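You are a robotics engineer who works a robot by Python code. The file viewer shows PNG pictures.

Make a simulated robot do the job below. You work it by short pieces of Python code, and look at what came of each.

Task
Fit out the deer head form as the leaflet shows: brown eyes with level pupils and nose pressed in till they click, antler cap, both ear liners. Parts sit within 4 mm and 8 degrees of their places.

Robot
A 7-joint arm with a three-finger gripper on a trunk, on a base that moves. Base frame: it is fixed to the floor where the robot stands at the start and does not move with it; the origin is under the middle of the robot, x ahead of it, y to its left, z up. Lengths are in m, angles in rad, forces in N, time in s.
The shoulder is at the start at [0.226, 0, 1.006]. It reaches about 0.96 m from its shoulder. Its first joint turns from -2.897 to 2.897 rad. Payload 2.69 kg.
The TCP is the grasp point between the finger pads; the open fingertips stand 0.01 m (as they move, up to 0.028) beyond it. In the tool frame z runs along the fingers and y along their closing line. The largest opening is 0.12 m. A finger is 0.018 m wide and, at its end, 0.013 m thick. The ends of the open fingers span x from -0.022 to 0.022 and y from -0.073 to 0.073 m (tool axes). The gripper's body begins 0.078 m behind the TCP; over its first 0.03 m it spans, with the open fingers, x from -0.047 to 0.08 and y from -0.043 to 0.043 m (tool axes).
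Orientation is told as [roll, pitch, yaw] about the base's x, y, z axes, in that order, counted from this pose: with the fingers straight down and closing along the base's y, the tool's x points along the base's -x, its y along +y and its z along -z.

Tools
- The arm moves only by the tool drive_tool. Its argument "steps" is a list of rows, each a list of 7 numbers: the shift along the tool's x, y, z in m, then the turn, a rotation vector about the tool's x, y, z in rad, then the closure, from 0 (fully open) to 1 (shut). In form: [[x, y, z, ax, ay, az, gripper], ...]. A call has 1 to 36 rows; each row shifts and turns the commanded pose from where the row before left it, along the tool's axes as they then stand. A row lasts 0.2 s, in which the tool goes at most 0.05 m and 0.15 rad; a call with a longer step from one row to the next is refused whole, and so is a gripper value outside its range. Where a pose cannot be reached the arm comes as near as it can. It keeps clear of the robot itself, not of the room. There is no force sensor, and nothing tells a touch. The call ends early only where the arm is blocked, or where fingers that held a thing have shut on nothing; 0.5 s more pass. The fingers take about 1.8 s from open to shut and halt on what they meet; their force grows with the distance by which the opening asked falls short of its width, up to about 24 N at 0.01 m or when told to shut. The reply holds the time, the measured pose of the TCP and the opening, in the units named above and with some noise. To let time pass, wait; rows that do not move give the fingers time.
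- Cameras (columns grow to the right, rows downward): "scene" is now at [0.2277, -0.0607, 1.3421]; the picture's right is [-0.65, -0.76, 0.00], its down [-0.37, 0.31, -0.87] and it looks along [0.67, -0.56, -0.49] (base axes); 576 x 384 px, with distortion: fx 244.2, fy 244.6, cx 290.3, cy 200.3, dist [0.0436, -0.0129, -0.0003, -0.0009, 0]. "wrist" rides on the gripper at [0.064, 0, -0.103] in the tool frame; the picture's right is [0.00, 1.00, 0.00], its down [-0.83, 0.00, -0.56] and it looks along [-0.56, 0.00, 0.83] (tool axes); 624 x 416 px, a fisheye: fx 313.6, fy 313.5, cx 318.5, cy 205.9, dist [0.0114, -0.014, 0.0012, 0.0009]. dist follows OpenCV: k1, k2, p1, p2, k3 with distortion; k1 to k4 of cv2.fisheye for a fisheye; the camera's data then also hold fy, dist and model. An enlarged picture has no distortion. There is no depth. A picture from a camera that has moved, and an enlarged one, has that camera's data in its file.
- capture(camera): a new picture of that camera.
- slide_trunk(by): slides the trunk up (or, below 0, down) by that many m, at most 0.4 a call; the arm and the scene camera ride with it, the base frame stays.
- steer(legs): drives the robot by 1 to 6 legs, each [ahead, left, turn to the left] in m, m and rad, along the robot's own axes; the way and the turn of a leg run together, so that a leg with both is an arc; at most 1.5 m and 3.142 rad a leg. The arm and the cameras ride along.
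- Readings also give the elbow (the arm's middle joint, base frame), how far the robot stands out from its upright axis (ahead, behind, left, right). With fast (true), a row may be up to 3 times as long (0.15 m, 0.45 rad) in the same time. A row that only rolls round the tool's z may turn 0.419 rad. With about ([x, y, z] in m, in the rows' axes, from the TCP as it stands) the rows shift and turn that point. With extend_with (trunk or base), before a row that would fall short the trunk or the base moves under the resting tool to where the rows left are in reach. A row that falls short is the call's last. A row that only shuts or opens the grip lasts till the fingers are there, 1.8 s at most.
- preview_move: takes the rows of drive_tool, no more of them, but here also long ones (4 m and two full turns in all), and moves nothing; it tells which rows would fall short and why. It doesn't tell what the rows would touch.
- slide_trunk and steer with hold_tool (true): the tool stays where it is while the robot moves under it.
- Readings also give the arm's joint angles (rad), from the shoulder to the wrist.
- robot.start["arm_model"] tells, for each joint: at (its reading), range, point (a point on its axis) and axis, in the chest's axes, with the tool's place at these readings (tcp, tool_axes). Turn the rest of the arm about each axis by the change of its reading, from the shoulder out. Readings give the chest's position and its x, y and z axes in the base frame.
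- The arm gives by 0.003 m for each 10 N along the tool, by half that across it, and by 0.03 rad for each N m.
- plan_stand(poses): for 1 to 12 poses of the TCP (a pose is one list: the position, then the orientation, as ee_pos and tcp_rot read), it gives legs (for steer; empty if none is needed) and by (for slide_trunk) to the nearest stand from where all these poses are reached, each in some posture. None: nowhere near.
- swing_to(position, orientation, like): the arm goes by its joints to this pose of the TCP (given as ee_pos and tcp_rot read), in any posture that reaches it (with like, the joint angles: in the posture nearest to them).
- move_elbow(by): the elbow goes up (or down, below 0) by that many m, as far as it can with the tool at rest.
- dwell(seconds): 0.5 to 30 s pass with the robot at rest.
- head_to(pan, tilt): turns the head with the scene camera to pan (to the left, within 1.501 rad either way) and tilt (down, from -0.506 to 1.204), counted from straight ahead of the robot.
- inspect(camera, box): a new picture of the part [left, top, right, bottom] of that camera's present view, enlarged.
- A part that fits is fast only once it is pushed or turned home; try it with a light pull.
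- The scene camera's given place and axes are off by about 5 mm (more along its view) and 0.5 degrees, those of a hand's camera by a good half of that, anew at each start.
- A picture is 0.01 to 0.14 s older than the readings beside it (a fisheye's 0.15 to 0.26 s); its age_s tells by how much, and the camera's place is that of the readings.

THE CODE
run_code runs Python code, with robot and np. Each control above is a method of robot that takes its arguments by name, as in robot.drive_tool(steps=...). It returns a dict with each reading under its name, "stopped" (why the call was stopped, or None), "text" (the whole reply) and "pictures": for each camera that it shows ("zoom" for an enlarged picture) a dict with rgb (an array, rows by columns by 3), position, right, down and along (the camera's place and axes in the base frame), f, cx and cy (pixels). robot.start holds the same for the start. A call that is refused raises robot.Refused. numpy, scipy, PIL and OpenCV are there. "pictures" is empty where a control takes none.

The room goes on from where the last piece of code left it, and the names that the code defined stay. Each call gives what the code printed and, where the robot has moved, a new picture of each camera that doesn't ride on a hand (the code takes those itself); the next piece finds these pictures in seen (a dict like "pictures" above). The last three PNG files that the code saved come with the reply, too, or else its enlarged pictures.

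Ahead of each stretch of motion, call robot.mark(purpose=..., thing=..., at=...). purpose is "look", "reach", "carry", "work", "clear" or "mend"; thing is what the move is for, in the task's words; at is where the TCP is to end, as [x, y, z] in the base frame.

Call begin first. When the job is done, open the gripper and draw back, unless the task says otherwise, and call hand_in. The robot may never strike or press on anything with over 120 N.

Request:
begin()

```text
The code runs in /workdir/runs/start0.
time: 0.0
ee_pos: [0.5139, 0.3192, 1.0007]
tcp_rot: [0.001, 0.002, -0.001]
grip_width: 0.1203
joint angles: [0.154, 1.861, -1.171, 1.855, -1.164, 1.852, -1.319]
elbow: [0.5684, -0.0168, 1.1215]
trunk travel left (down, up): [-0.583, 0.03]
robot x, y, heading: [0.0018, -0.0016, -0.002]
stands out: [0.636, 0.306, 0.401, 0.306]
chest position: [0.1256, 0.0013, 1.0062]
chest axes: [[1.0, 0.0, 0.0], [0.0, 1.0, 0.0], [0.0, 0.0, 1.0]]
head pan, tilt: [-0.702, 0.506]
at 0 s; pictures: scene
```

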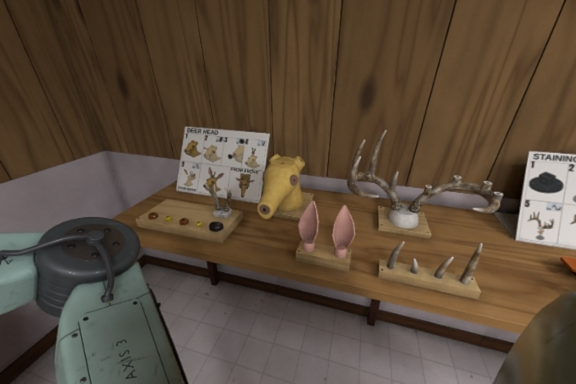

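```python
import json
from PIL import Image
print(robot.start.keys())
print(robot.start['arm_model'])
p=robot.start['pictures']['scene']
print({k:v for k,v in p.items() if k!='rgb'})
def save(pic,name):
    Image.fromarray(pic['rgb']).save(name)
r=robot.inspect(camera='scene',box=[170,120,280,205]); z1=r['pictures']['zoom']; print(r['text']); print({k:v for k,v in z1.items() if k!='rgb'}, z1['rgb'].shape)
save(z1,'a.png')
r=robot.inspect(camera='scene',box=[130,175,250,250]); z2=r['pictures']['zoom']; save(z2,'b.png')
r=robot.inspect(camera='scene',box=[240,145,380,275]); z3=r['pictures']['zoom']; save(z3,'c.png')
```

```text
dict_keys(['stopped', 'text', 'time', 'ee_pos', 'tcp_rot', 'grip_width', 'joint angles', 'elbow', 'trunk travel left (down, up)', 'robot x, y, heading', 'stands out', 'chest position', 'chest axes', 'head pan, tilt', 'pictures', 'arm_model'])
{'at': [0.15324, 1.86035, -1.17042, 1.85616, -1.16483, 1.85232, -1.31982], 'range': [[-2.86234, 2.86234], [-1.15192, 2.16421], [-2.56563, 2.56563], [0.03491, 2.56563], [-2.86234, 2.86234], [-2.00713, 2.00713], [-3.00197, 3.00197]], 'point': [[0.1, 0.0, 0.1], [0.1, 0.0, 0.0], [0.2023, -0.0158, 0.0308], [0.4421, -0.0199, 0.1159], [0.4471, 0.0915, 0.1614], [0.389, 0.3194, 0.2294], [0.389, 0.3194, 0.1594]], 'axis': [[0.0, 0.0, -1.0], [-0.1526, -0.9883, 0.0], [0.9472, -0.1462, 0.2855], [-0.3193, -0.345, 0.8826], [-0.2373, 0.9308, 0.278], [-0.969, -0.2471, 0.0002], [-0.0003, 0.0001, -1.0]], 'slides': [False, False, False, False, False, False, False], 'tcp': [0.389, 0.3194, -0.006], 'tool_axes': [[-1.0, 0.0014, 0.0003], [0.0014, 1.0, 0.0001], [-0.0003, 0.0001, -1.0]]}
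{'position': array([ 0.2277, -0.0607,  1.3421]), 'right': array([-0.6459, -0.7635,  0.    ]), 'down': array([-0.3707,  0.3136, -0.8742]), 'along': array([ 0.6674, -0.5646, -0.4855]), 'f': 244.2, 'cx': 290.3, 'cy': 200.3, 'fy': 244.6, 'dist': array([ 0.0436, -0.0129, -0.0003, -0.0009,  0.    ]), 'model': 'radial', 'age_s': 0.051}
4.55 times; it has an f, cx and cy of its own
{'position': array([ 0.2277, -0.0607,  1.3421]), 'right': array([-0.6459, -0.7635,  0.    ]), 'down': array([-0.3707,  0.3136, -0.8742]), 'along': array([ 0.6674, -0.5646, -0.4855]), 'f': 1110.9, 'cx': 581.7, 'cy': 362.7, 'age_s': 0.051} (384, 576, 3)
at 0 s; pictures: a.png, b.png, c.png
```

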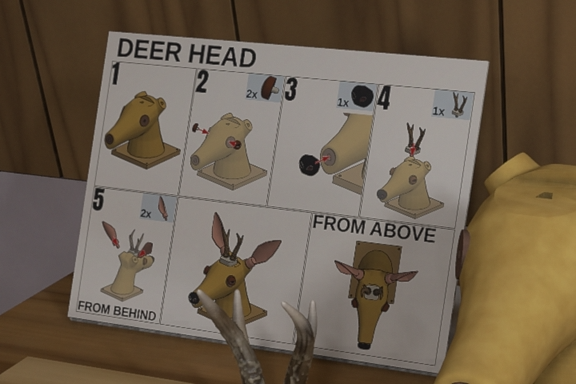

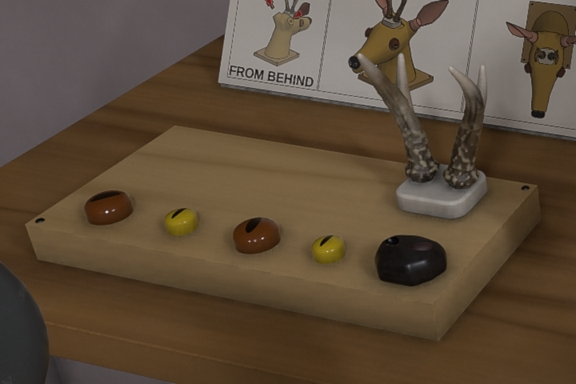

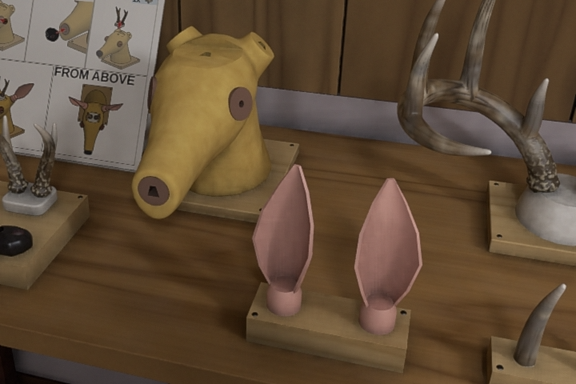

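```python
def zoom(cam,box,name=None,up=2):
    r=robot.inspect(camera=cam,box=box); z=r['pictures']['zoom']
    if name:
        im=Image.fromarray(z['rgb']); im=im.resize((im.width*up,im.height*up),Image.LANCZOS); im.save(name)
    print(r['text'], z['f'],z['cx'],z['cy'])
    return z
a=zoom('scene',[180,128,230,168],'a.png')
b=zoom('scene',[222,131,272,171],'b.png')
c=zoom('scene',[176,160,266,205],'c.png')
```

```text
9.67 times; it has an f, cx and cy of its own 2361.3 1105.3 692.9
9.65 times; it has an f, cx and cy of its own 2356.4 703.8 664.6
6.48 times; it has an f, cx and cy of its own 1582.1 733.1 306.8
at 0 s; pictures: a.png, b.png, c.png
```

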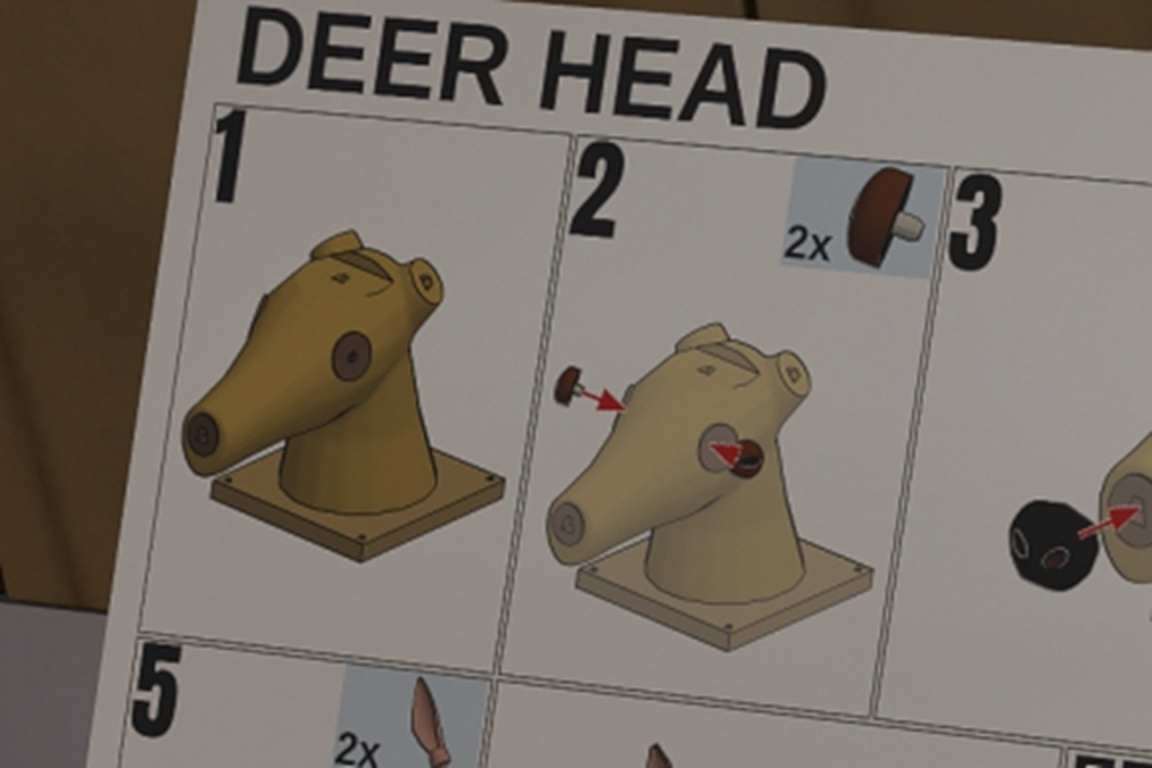

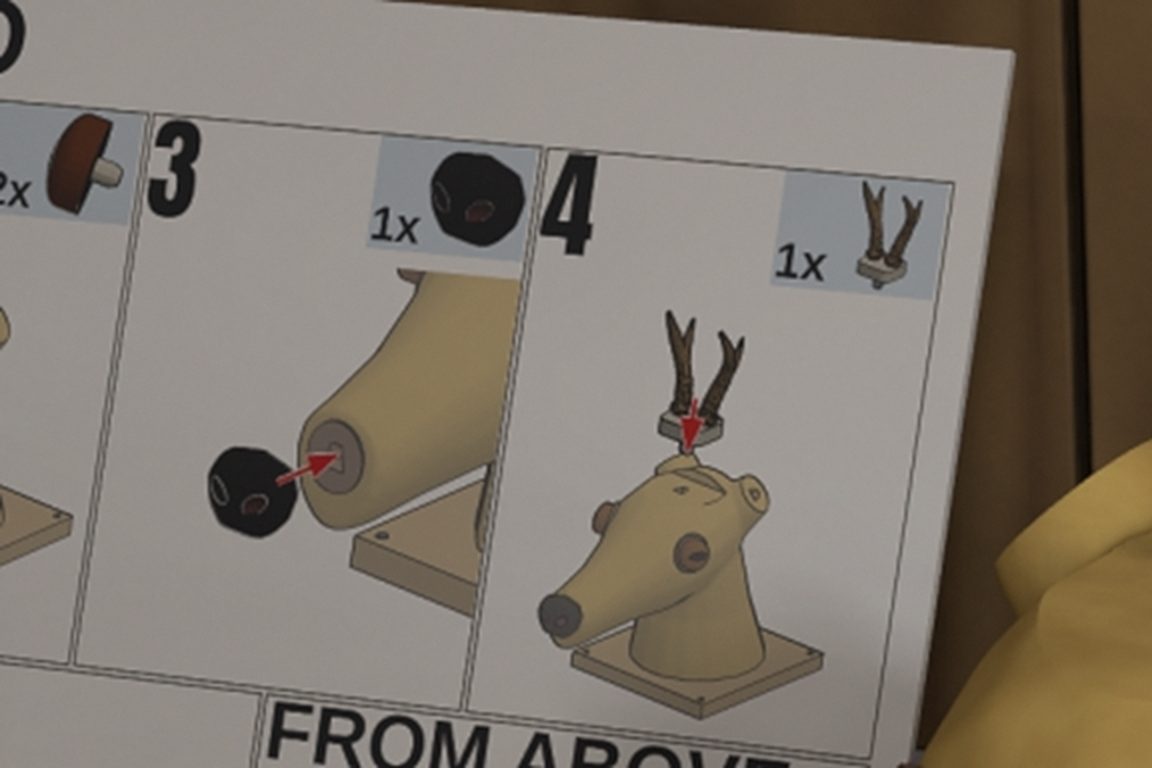

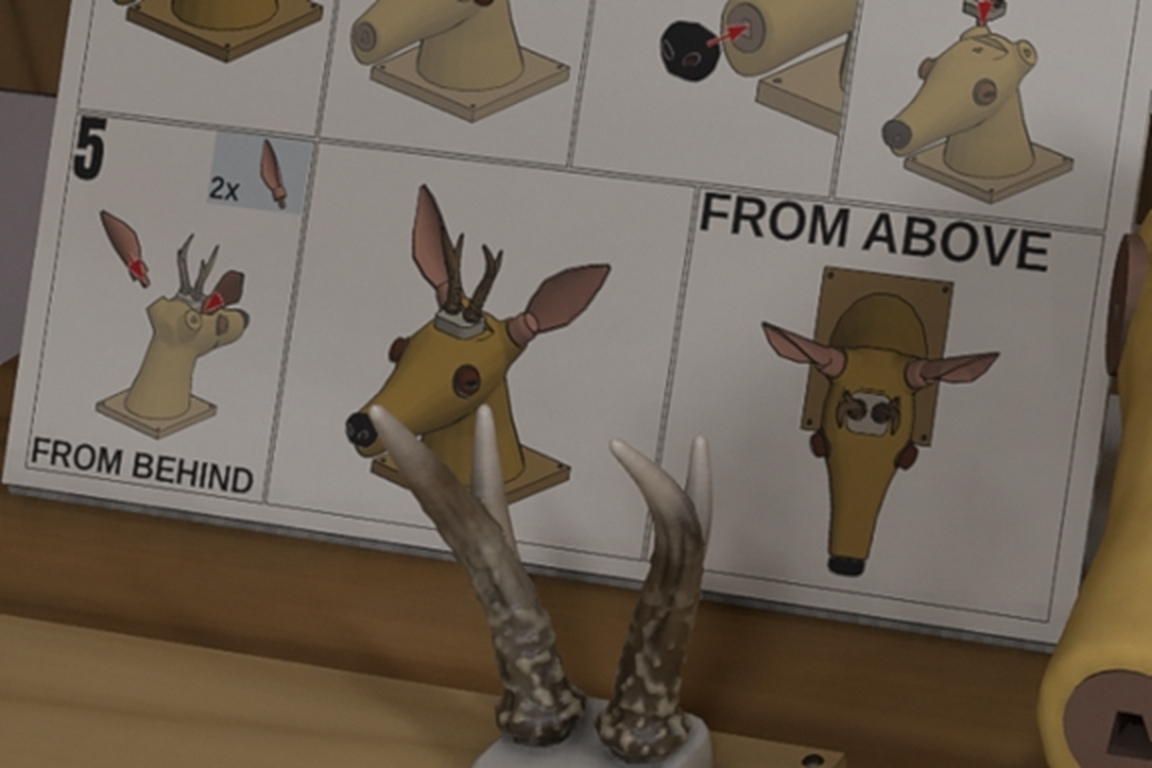

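```python
Z0={}
Z0['head']=zoom('scene',[245,150,325,225],'a.png')
Z0['tray']=zoom('scene',[140,195,240,245],'b.png')
Z0['ears']=zoom('scene',[285,195,365,272],'c.png')
Z0['full']=robot.start['pictures']['scene']
```

```text
5.14 times; it has an f, cx and cy of its own 1254.2 314.9 257.2
5.89 times; it has an f, cx and cy of its own 1438.1 870.9 76.6
5.01 times; it has an f, cx and cy of its own 1223.4 114.7 26.5
at 0 s; pictures: a.png, b.png, c.png
```

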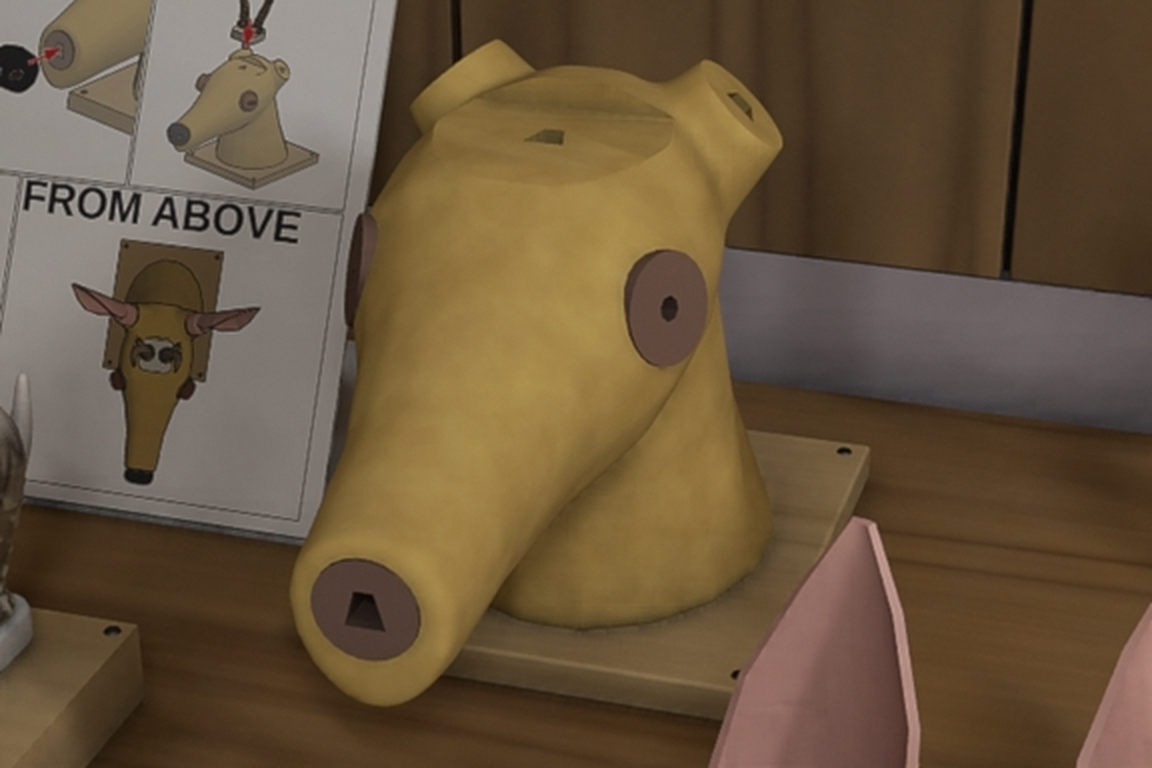

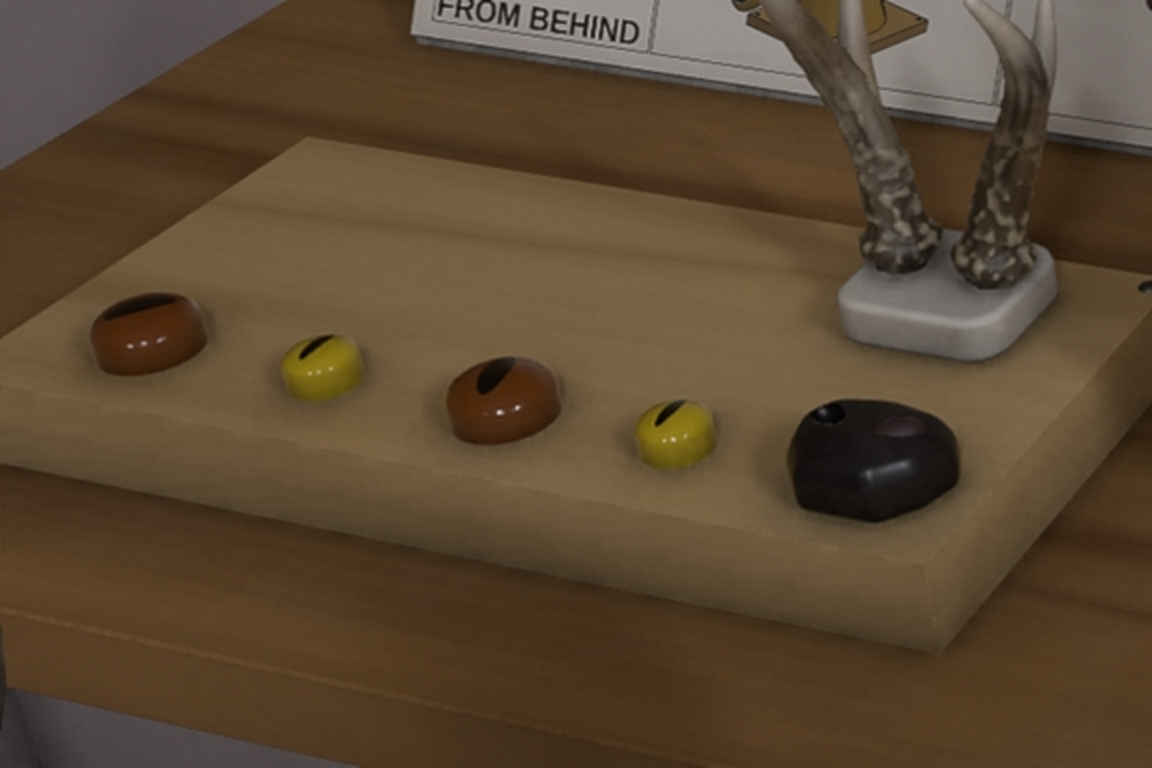

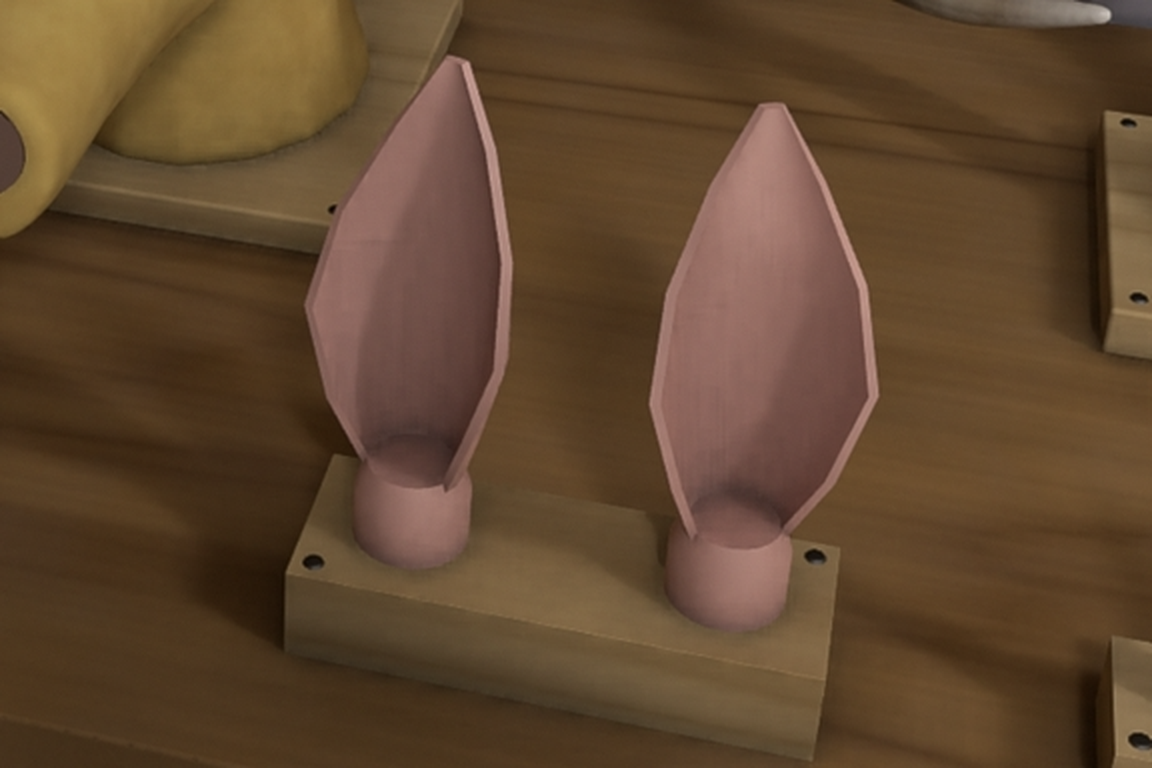

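```python
r=robot.capture(camera='wrist'); w0=r['pictures']['wrist']; print({k:v for k,v in w0.items() if k!='rgb'})
def saveup(pic,name,up=2):
    im=Image.fromarray(pic['rgb']); im=im.resize((im.width*up,im.height*up),Image.LANCZOS); im.save(name)
saveup(w0,'a.png')
saveup(Z0['full'],'b.png')
Z0['floor']=zoom('scene',[130,200,406,384],'c.png')
```

```text
{'position': array([0.4513, 0.3189, 1.1011]), 'right': array([-3.7e-03,  1.0e+00,  3.0e-04]), 'down': array([0.8314, 0.0029, 0.5557]), 'along': array([ 0.5557,  0.0023, -0.8314]), 'f': 313.6, 'cx': 318.5, 'cy': 205.9, 'fy': 313.5, 'dist': array([ 0.0114, -0.014 ,  0.0012,  0.0009]), 'model': 'fisheye', 'age_s': 0.198}
2.12 times; it has an f, cx and cy of its own 516.6 333.0 2.0
at 0 s; pictures: a.png, b.png, c.png
```

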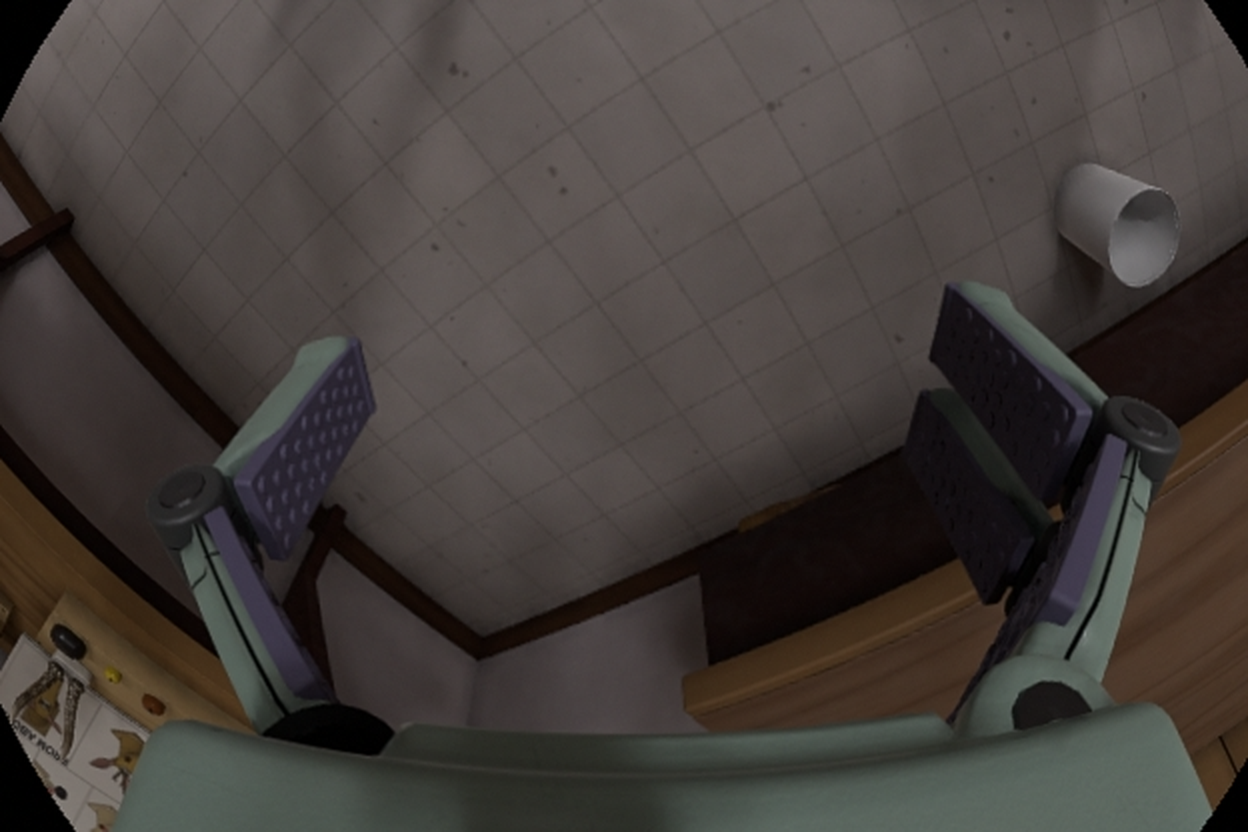

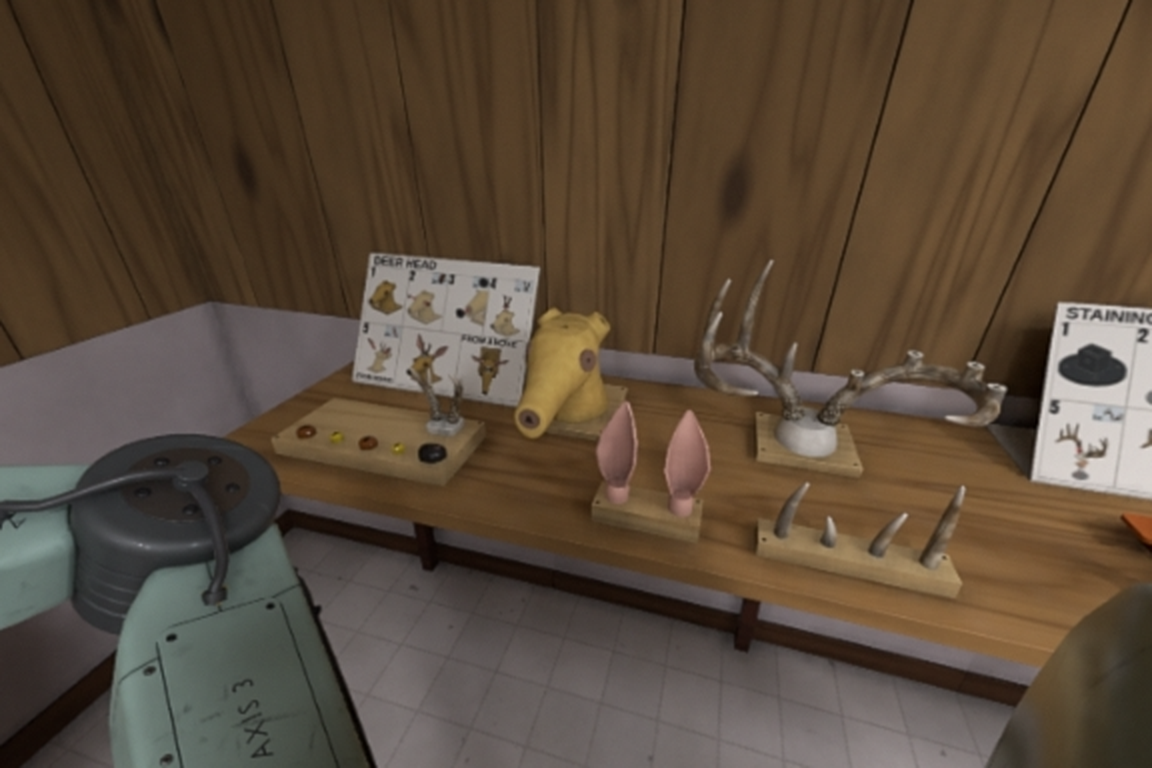

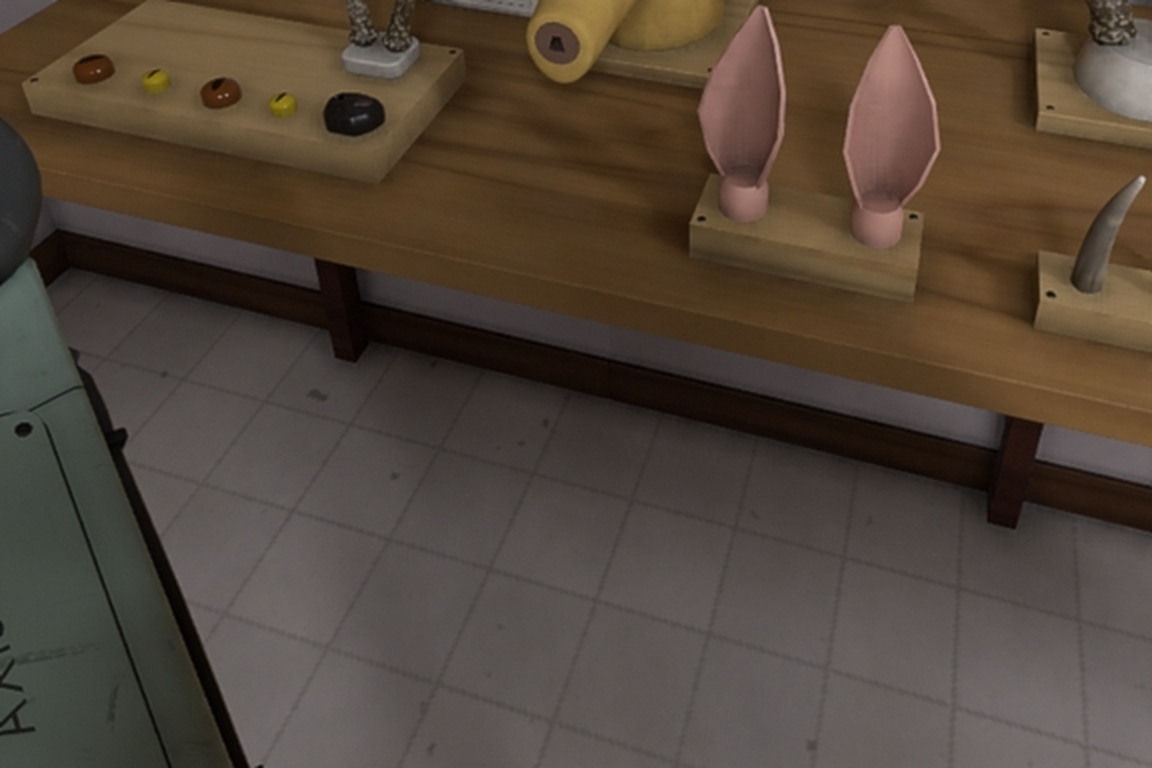

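```python
import cv2
from scipy.spatial.transform import Rotation as Rot
from scipy.optimize import least_squares
np.set_printoptions(precision=4,suppress=True,linewidth=160)
def Kof(p): return np.array([[p['f'],0,p['cx']],[0,p.get('fy',p['f']),p['cy']],[0,0,1.]])
def Rcam(p):
    M=np.array([p['right'],p['down'],p['along']],float).T
    u,s,vt=np.linalg.svd(M); return u@vt
def ray(p,uv):
    uv=np.array(uv,float).reshape(1,1,2); K=Kof(p); m=p.get('model')
    if m=='fisheye': x=cv2.fisheye.undistortPoints(uv,K,np.array(p['dist'],float)).ravel()
    elif m=='radial': x=cv2.undistortPoints(uv,K,np.array(p['dist'],float)).ravel()
    else: x=np.array([(uv[0,0,0]-K[0,2])/K[0,0],(uv[0,0,1]-K[1,2])/K[1,1]])
    d=Rcam(p)@np.array([x[0],x[1],1.]); return np.array(p['position'],float),d/np.linalg.norm(d)
def proj(p,X):
    X=np.atleast_2d(np.array(X,float)); c=(X-p['position'])@Rcam(p); K=Kof(p); m=p.get('model')
    if m=='fisheye': uv=cv2.fisheye.projectPoints(c.reshape(-1,1,3),np.zeros(3),np.zeros(3),K,np.array(p['dist'],float))[0].reshape(-1,2)
    elif m=='radial': uv=cv2.projectPoints(c.reshape(-1,1,3),np.zeros(3),np.zeros(3),K,np.array(p['dist'],float))[0].reshape(-1,2)
    else: uv=np.stack([K[0,0]*c[:,0]/c[:,2]+K[0,2],K[1,1]*c[:,1]/c[:,2]+K[1,2]],1)
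    return uv
def U(uv,up=2): return (np.array(uv,float)+0.5)/up-0.5
def tri(obs):
    A=np.zeros((3,3));b=np.zeros(3);rs=[]
    for p,uv in obs:
        o,d=ray(p,uv); M=np.eye(3)-np.outer(d,d);A+=M;b+=M@o; rs.append((o,M))
    X=np.linalg.solve(A,b); return X,[round(float(np.linalg.norm(M@(X-o))),4) for o,M in rs]
def onz(p,uv,z):
    o,d=ray(p,uv); return o+d*(z-o[2])/d[2]
def onplane(p,uv,P,n):
    o,d=ray(p,uv); return o+d*np.dot(P-o,n)/np.dot(d,n)
wz=zoom('wrist',[0,280,130,400],'a.png')
```

```text
1.06 times; it has an f, cx and cy of its own 333.7 715.5 -91.9
at 0 s; pictures: a.png
```

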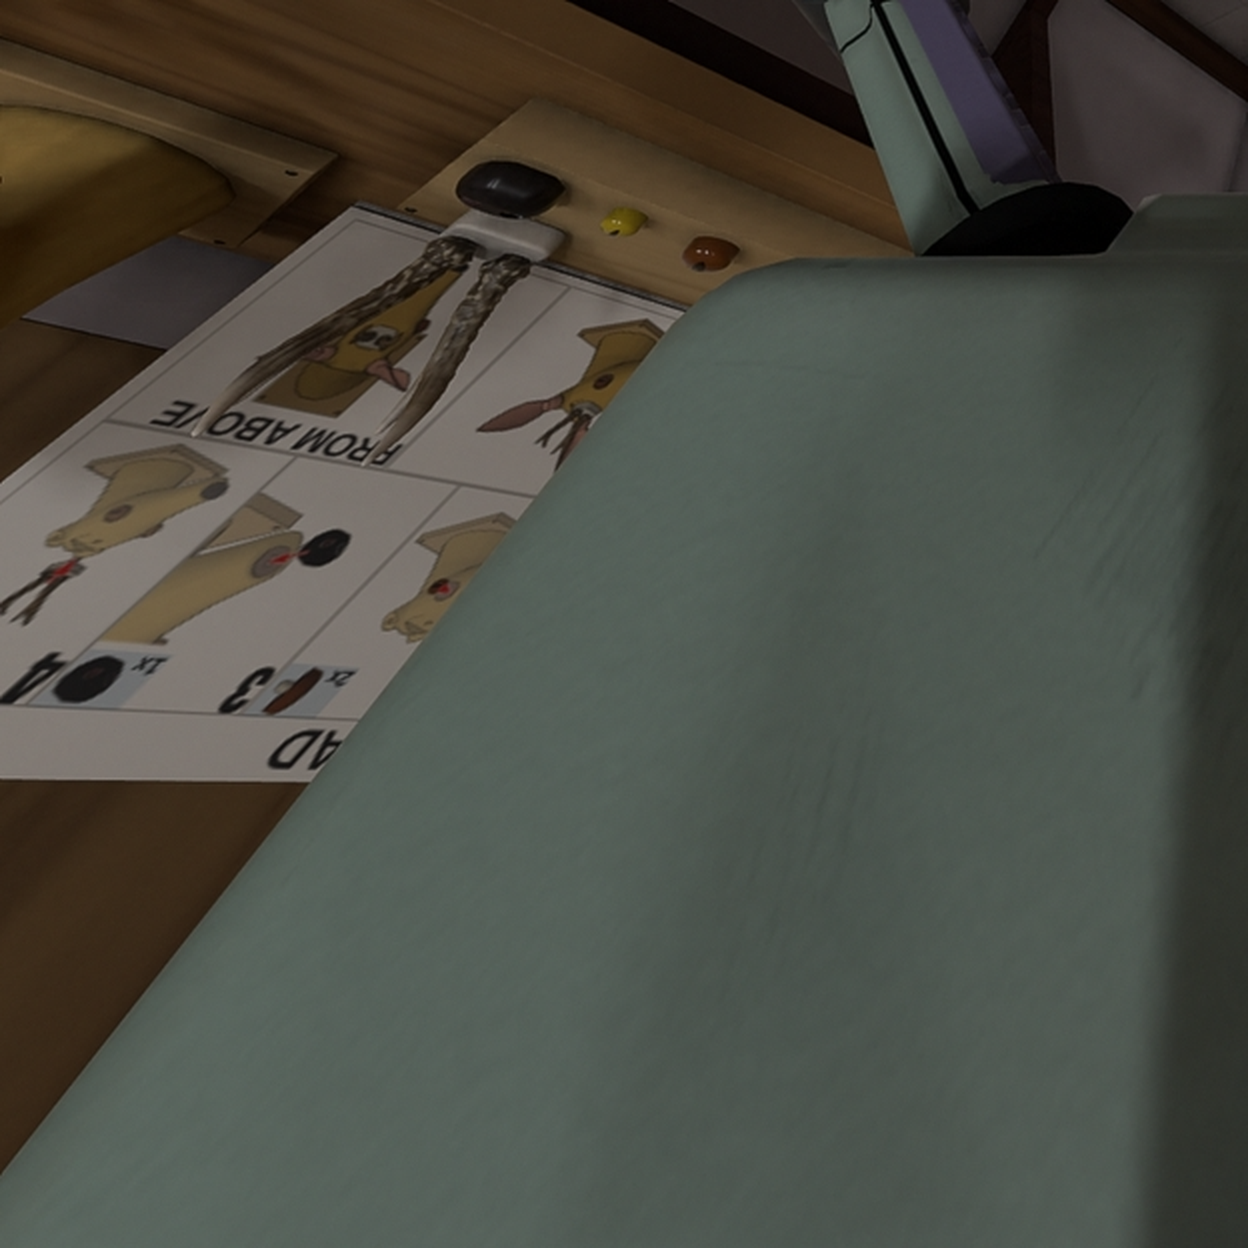

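```python
T=Z0['tray']
for n,a,b in [('brown2',(503,398),(711,253)),('yel',(676,432),(623,221)),('nose',(873,458),(511,188)),('screw',(1146,287),(411,210))]:
    print(n,tri([(T,U(a)),(wz,U(b))]))
F=Z0['full']
for z in (0.82,0.85):
  print(z)
  for n,uv in [('front edge L',(228,437)),('front edge',(600,558)),('front edge R',(1050,648)),('back edge L',(350,365)),('back edge',(700,392)),('back R',(990,423)),('ear board',(697,540)),('head board',(627,396)),('leaf R',(520,405)),('leaf L',(352,383))]:
    print(n,onz(F,U(uv),z))
for uv in [(430,568),(743,650),(290,530),(1000,700)]: print(onz(F,U(uv),0))
```

```text
brown2 (array([ 1.0261, -0.2427,  0.8552]), [0.0017, 0.0017])
yel (array([ 0.9734, -0.2752,  0.8561]), [0.0018, 0.0018])
nose (array([ 0.9193, -0.3124,  0.8595]), [0.0024, 0.0024])
screw (array([ 0.9632, -0.4268,  0.8523]), [0.003, 0.003])
0.82
front edge L [ 1.2729 -0.0619  0.82  ]
front edge [ 0.5855 -0.3979  0.82  ]
front edge R [ 0.1611 -0.7022  0.82  ]
back edge L [ 1.4619 -0.3454  0.82  ]
back edge [ 0.8032 -0.9016  0.82  ]
back R [ 0.3489 -1.2331  0.82  ]
ear board [ 0.52   -0.5285  0.82  ]
head board [ 0.8968 -0.7616  0.82  ]
leaf R [ 1.0177 -0.5555  0.82  ]
leaf L [ 1.3568 -0.3157  0.82  ]
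0.85
front edge L [ 1.2128 -0.0618  0.85  ]
front edge [ 0.5649 -0.3785  0.85  ]
front edge R [ 0.1649 -0.6653  0.85  ]
back edge L [ 1.391  -0.3291  0.85  ]
back edge [ 0.7702 -0.8533  0.85  ]
back R [ 0.3419 -1.1657  0.85  ]
ear board [ 0.5032 -0.5016  0.85  ]
head board [ 0.8584 -0.7214  0.85  ]
leaf R [ 0.9723 -0.527   0.85  ]
leaf L [ 1.292  -0.3011  0.85  ]
[ 1.4989 -0.4465  0.    ]
[ 0.6191 -1.0145  0.    ]
[ 2.0173 -0.1285  0.    ]
[ 0.1058 -1.4169  0.    ]
at 0 s; pictures: none, as the robot has not moved
```

```python
r=robot.capture(camera='wrist'); print(r.keys()); print(r['text'])
for i in range(4):
    r=robot.capture(camera='wrist'); p=r['pictures']['wrist']; print(p['position'],p['right'],p['along'], r.get('ee_pos'))
for i in range(3):
    r=robot.capture(camera='scene'); p=r['pictures']['scene']; print(p['position'],p['right'],p['along'])
def zavg(cam,box,n=3):
    zs=[robot.inspect(camera=cam,box=[float(b) for b in box])['pictures']['zoom'] for i in range(n)]
    z=dict(zs[0]); z['rgb']=np.mean([q['rgb'].astype(float) for q in zs],0).round().astype(np.uint8); z['cam']=cam
    return z
def zc(cam,c,w=96,n=3):
    h=w*2/3
    return zavg(cam,[c[0]-w/2,c[1]-h/2,c[0]+w/2,c[1]+h/2],n)
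S0={}
S0['top']=zc('scene',(287,172),66)
S0['nose']=zc('scene',(285,205),72)
S0['cap']=zc('scene',(220,205),84)
S0['eyes']=zc('scene',(170,218),76)
S0['ears']=zc('scene',(326,236),114)
S0['leaf']=zc('scene',(225,164),126)
def show(pic,name,up=2,gain=1.0,pts=None,rot=False):
    a=np.clip(pic['rgb'].astype(float)*gain,0,255).astype(np.uint8)
    a=cv2.resize(a,None,fx=up,fy=up,interpolation=cv2.INTER_CUBIC)
    if pts is not None:
        for q in np.atleast_2d(pts):
            q=(np.array(q)+0.5)*up-0.5
            if np.all(np.abs(q)<1e4): cv2.circle(a,(int(round(q[0]*16)),int(round(q[1]*16))),20,(0,255,0),-1,cv2.LINE_AA,4)
    if rot: a=a[::-1,::-1]
    Image.fromarray(a).save(name)
show(S0['top'],'a.png',gain=1.4); show(S0['nose'],'b.png',gain=1.4); show(S0['cap'],'c.png',gain=1.4)
```

```text
dict_keys(['stopped', 'text', 'taken', 'pictures'])
taken
[0.4513 0.3189 1.1011] [-0.0037  1.      0.0003] [ 0.5557  0.0023 -0.8314] None
[0.4513 0.3189 1.1011] [-0.0037  1.      0.0003] [ 0.5557  0.0023 -0.8314] None
[0.4513 0.3189 1.1011] [-0.0037  1.      0.0003] [ 0.5557  0.0023 -0.8314] None
[0.4513 0.3189 1.1011] [-0.0037  1.      0.0003] [ 0.5557  0.0023 -0.8314] None
[ 0.2277 -0.0607  1.3421] [-0.6459 -0.7635  0.    ] [ 0.6674 -0.5646 -0.4855]
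[ 0.2277 -0.0607  1.3421] [-0.6459 -0.7635  0.    ] [ 0.6674 -0.5646 -0.4855]
[ 0.2277 -0.0607  1.3421] [-0.6459 -0.7635  0.    ] [ 0.6674 -0.5646 -0.4855]
at 0 s; pictures: a.png, b.png, c.png
```

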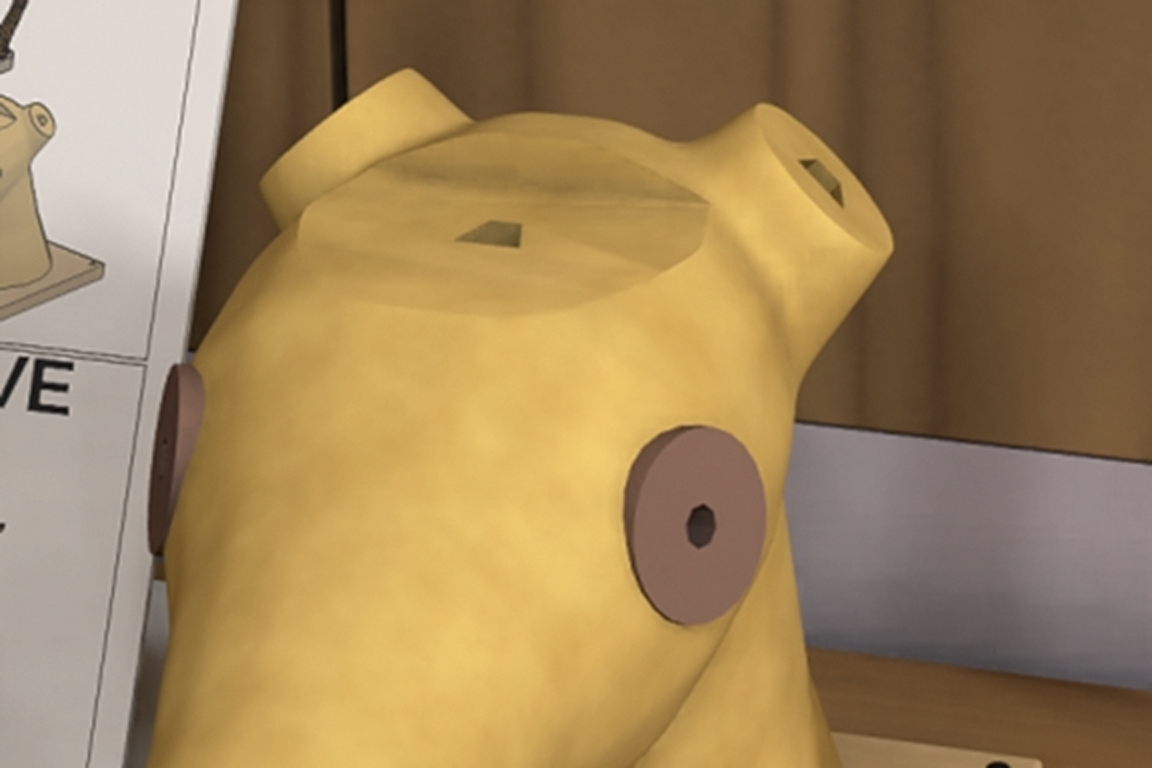

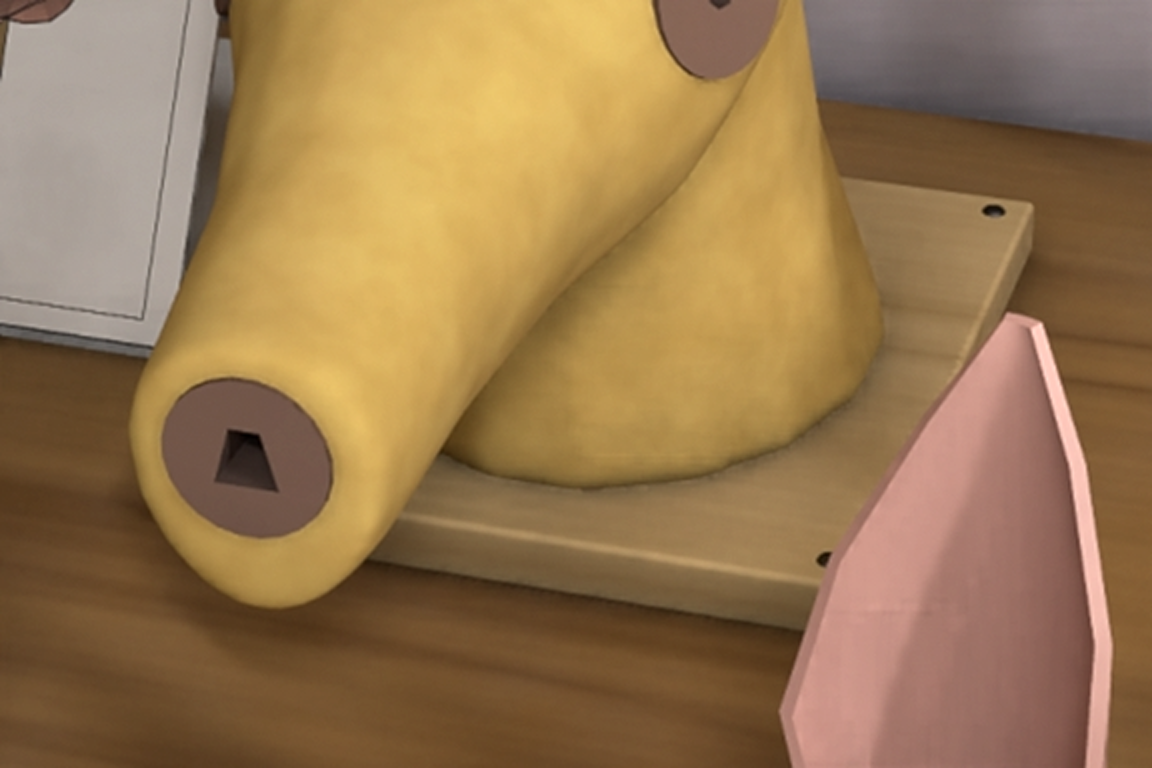

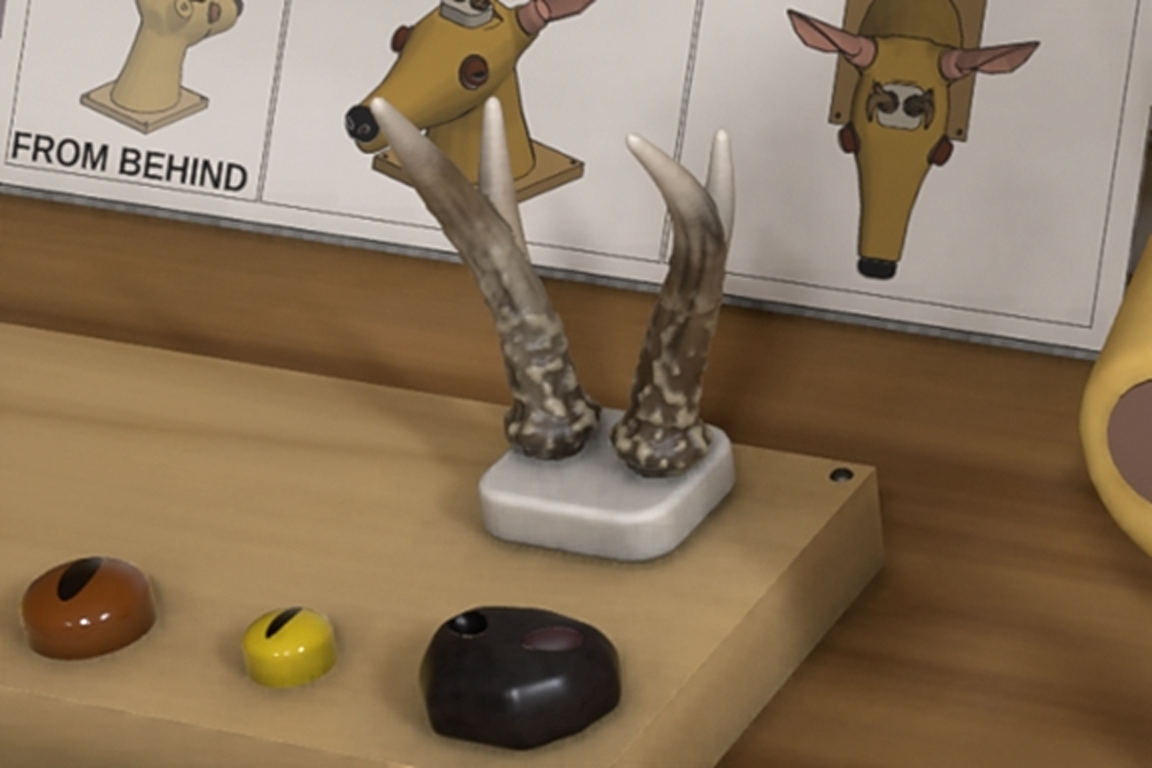

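```python
zb=0.835
BR=onz(S0['nose'],U((993,211)),zb); FR=onz(S0['nose'],U((828,559)),zb)
FL=onz(wz,U((291,173)),zb); BL=onz(wz,U((219,241)),zb)
print(BR,FR,FL,BL)
d=BR-FR; print(np.degrees(np.arctan2(d[1],d[0])),np.linalg.norm(d)); d=BL-FL; print(np.degrees(np.arctan2(d[1],d[0])),np.linalg.norm(d))
e1=onz(S0['nose'],U((400,520)),zb);e2=onz(S0['nose'],U((815,583)),zb); d=e1-e2; print(np.degrees(np.arctan2(d[1],d[0])))
wz2=zavg('wrist',[-20,270,50,345]); show(wz2,'a.png',gain=1.6,up=2); print(wz2['f'],wz2['rgb'].shape)
show(S0['eyes'],'b.png',gain=1.4); show(S0['leaf'],'c.png',gain=1.4)
```

```text
[ 0.908  -0.7582  0.835 ] [ 0.8049 -0.6017  0.835 ] [ 0.9514 -0.5288  0.835 ] [ 1.0578 -0.6888  0.835 ]
-56.62122534750897 0.18742995386052097
-56.37165606280382 0.1921830895060599
34.105224840447306
Traceback (most recent call last):
  File "code8", line 8, in <module>
    wz2=zavg('wrist',[-20,270,50,345]); show(wz2,'a.png',gain=1.6,up=2); print(wz2['f'],wz2['rgb'].shape)
  File "code7", line 8, in zavg
    zs=[robot.inspect(camera=cam,box=[float(b) for b in box])['pictures']['zoom'] for i in range(n)]
        ~~~~~~~~~~~~~^^^^^^^^^^^^^^^^^^^^^^^^^^^^^^^^^^^^^^^^
Refused: -20.0 is not a number from 0 to 624
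at 0 s; pictures: none, as the robot has not moved
```

```python
th=np.radians(-56.3); eu=np.array([np.cos(th),np.sin(th),0]); ev=np.array([-np.sin(th),np.cos(th),0]); ez=np.array([0,0,1.])
RT=np.array([eu,ev,ez]).T   # table axes -> base
def tb(X): return np.array(X)@RT
def bs(X): return np.array(X,float)@RT.T
for X in (BR,FR,FL,BL): print(tb(X))
C=(BR+FR+FL+BL)/4
nose=onplane(S0['nose'],U((247,458)),C,ev); top=onplane(S0['top'],U((496,234)),C,ev); print('nose',tb(nose),'top',tb(top))
def sym(p,a,b,C,n):
    o,d=ray(p,a); o2,d2=ray(p,b); o2=o2-2*n*np.dot(o2-C,n); d2=d2-2*n*np.dot(d2,n)
    A=np.zeros((3,3));bb=np.zeros(3)
    for oo,dd in ((o,d),(o2,d2)):
        M=np.eye(3)-np.outer(dd,dd);A+=M;bb+=M@oo
    X=np.linalg.solve(A,bb); return X,np.linalg.norm(M@(X-o2))
X,e=sym(S0['top'],U((701,525)),U((163,458)),C,ev); print('eye',tb(X),e)
X,e=sym(S0['top'],U((822,179)),U((340,128)),C,ev); print('ear',tb(X),e)
for n,uv in [('b1',(148,345)),('b2',(503,412)),('nose',(873,478)),('cap',(948,312))]: print(n,tb(onz(T,U(uv),0.85)))
for n,uv in [('e1',(412,530)),('e2',(728,590))]: print(n,tb(onz(Z0['ears'],U(uv),0.85)))
for a,b in [((378,100),(365,466)),((632,135),(195,436))]: X,e=tri([(S0['cap'],U(a)),(wz,U(b))]); print(tb(X),e)
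for n,uv in [('front edge',(600,558)),('front edge R',(1050,648)),('leaf R',(520,405)),('leaf L',(352,383)),('big antler board',(757,455))]: print(n,tb(onz(F,U(uv),0.82)))
print('wall',tb(onz(F,U((290,530)),0)))
for uv in [(480,635),(700,550),(900,450),(1090,215)]: print('side wall',tb(onz(w0,U(uv),0)))
show(S0['eyes'],'b.png',gain=1.4); show(S0['leaf'],'c.png',gain=1.4)
```

```text
[1.1346 0.3348 0.835 ]
[0.9472 0.3358 0.835 ]
[0.9678 0.4981 0.835 ]
[1.16   0.4979 0.835 ]
nose [0.7884 0.4166 0.9422] top [0.9785 0.4166 1.0274]
eye [0.9308 0.359  0.9894] 0.00032452909854122173
ear [1.0375 0.3612 1.0251] 0.0004341762062488783
b1 [0.7702 0.8488 0.85  ]
b2 [0.7691 0.7176 0.85  ]
nose [0.7698 0.5915 0.85  ]
cap [0.8573 0.6168 0.85  ]
e1 [0.7545 0.264  0.85  ]
e2 [0.7539 0.168  0.85  ]
[0.8402 0.6555 0.9786] [0.0036, 0.0036]
[0.8382 0.5821 0.9796] [0.0036, 0.0036]
front edge [0.6559 0.2663 0.82  ]
front edge R [ 0.6736 -0.2556  0.82  ]
leaf R [1.0268 0.5385 0.82  ]
leaf L [1.0155 0.9536 0.82  ]
big antler board [0.9744 0.0505 0.82  ]
wall [1.2262 1.607  0.    ]
side wall [1.2324 1.5779 0.    ]
side wall [0.4904 1.6034 0.    ]
side wall [-0.0634  1.5946  0.    ]
side wall [-0.6856  1.276   0.    ]
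at 0 s; pictures: b.png, c.png
```

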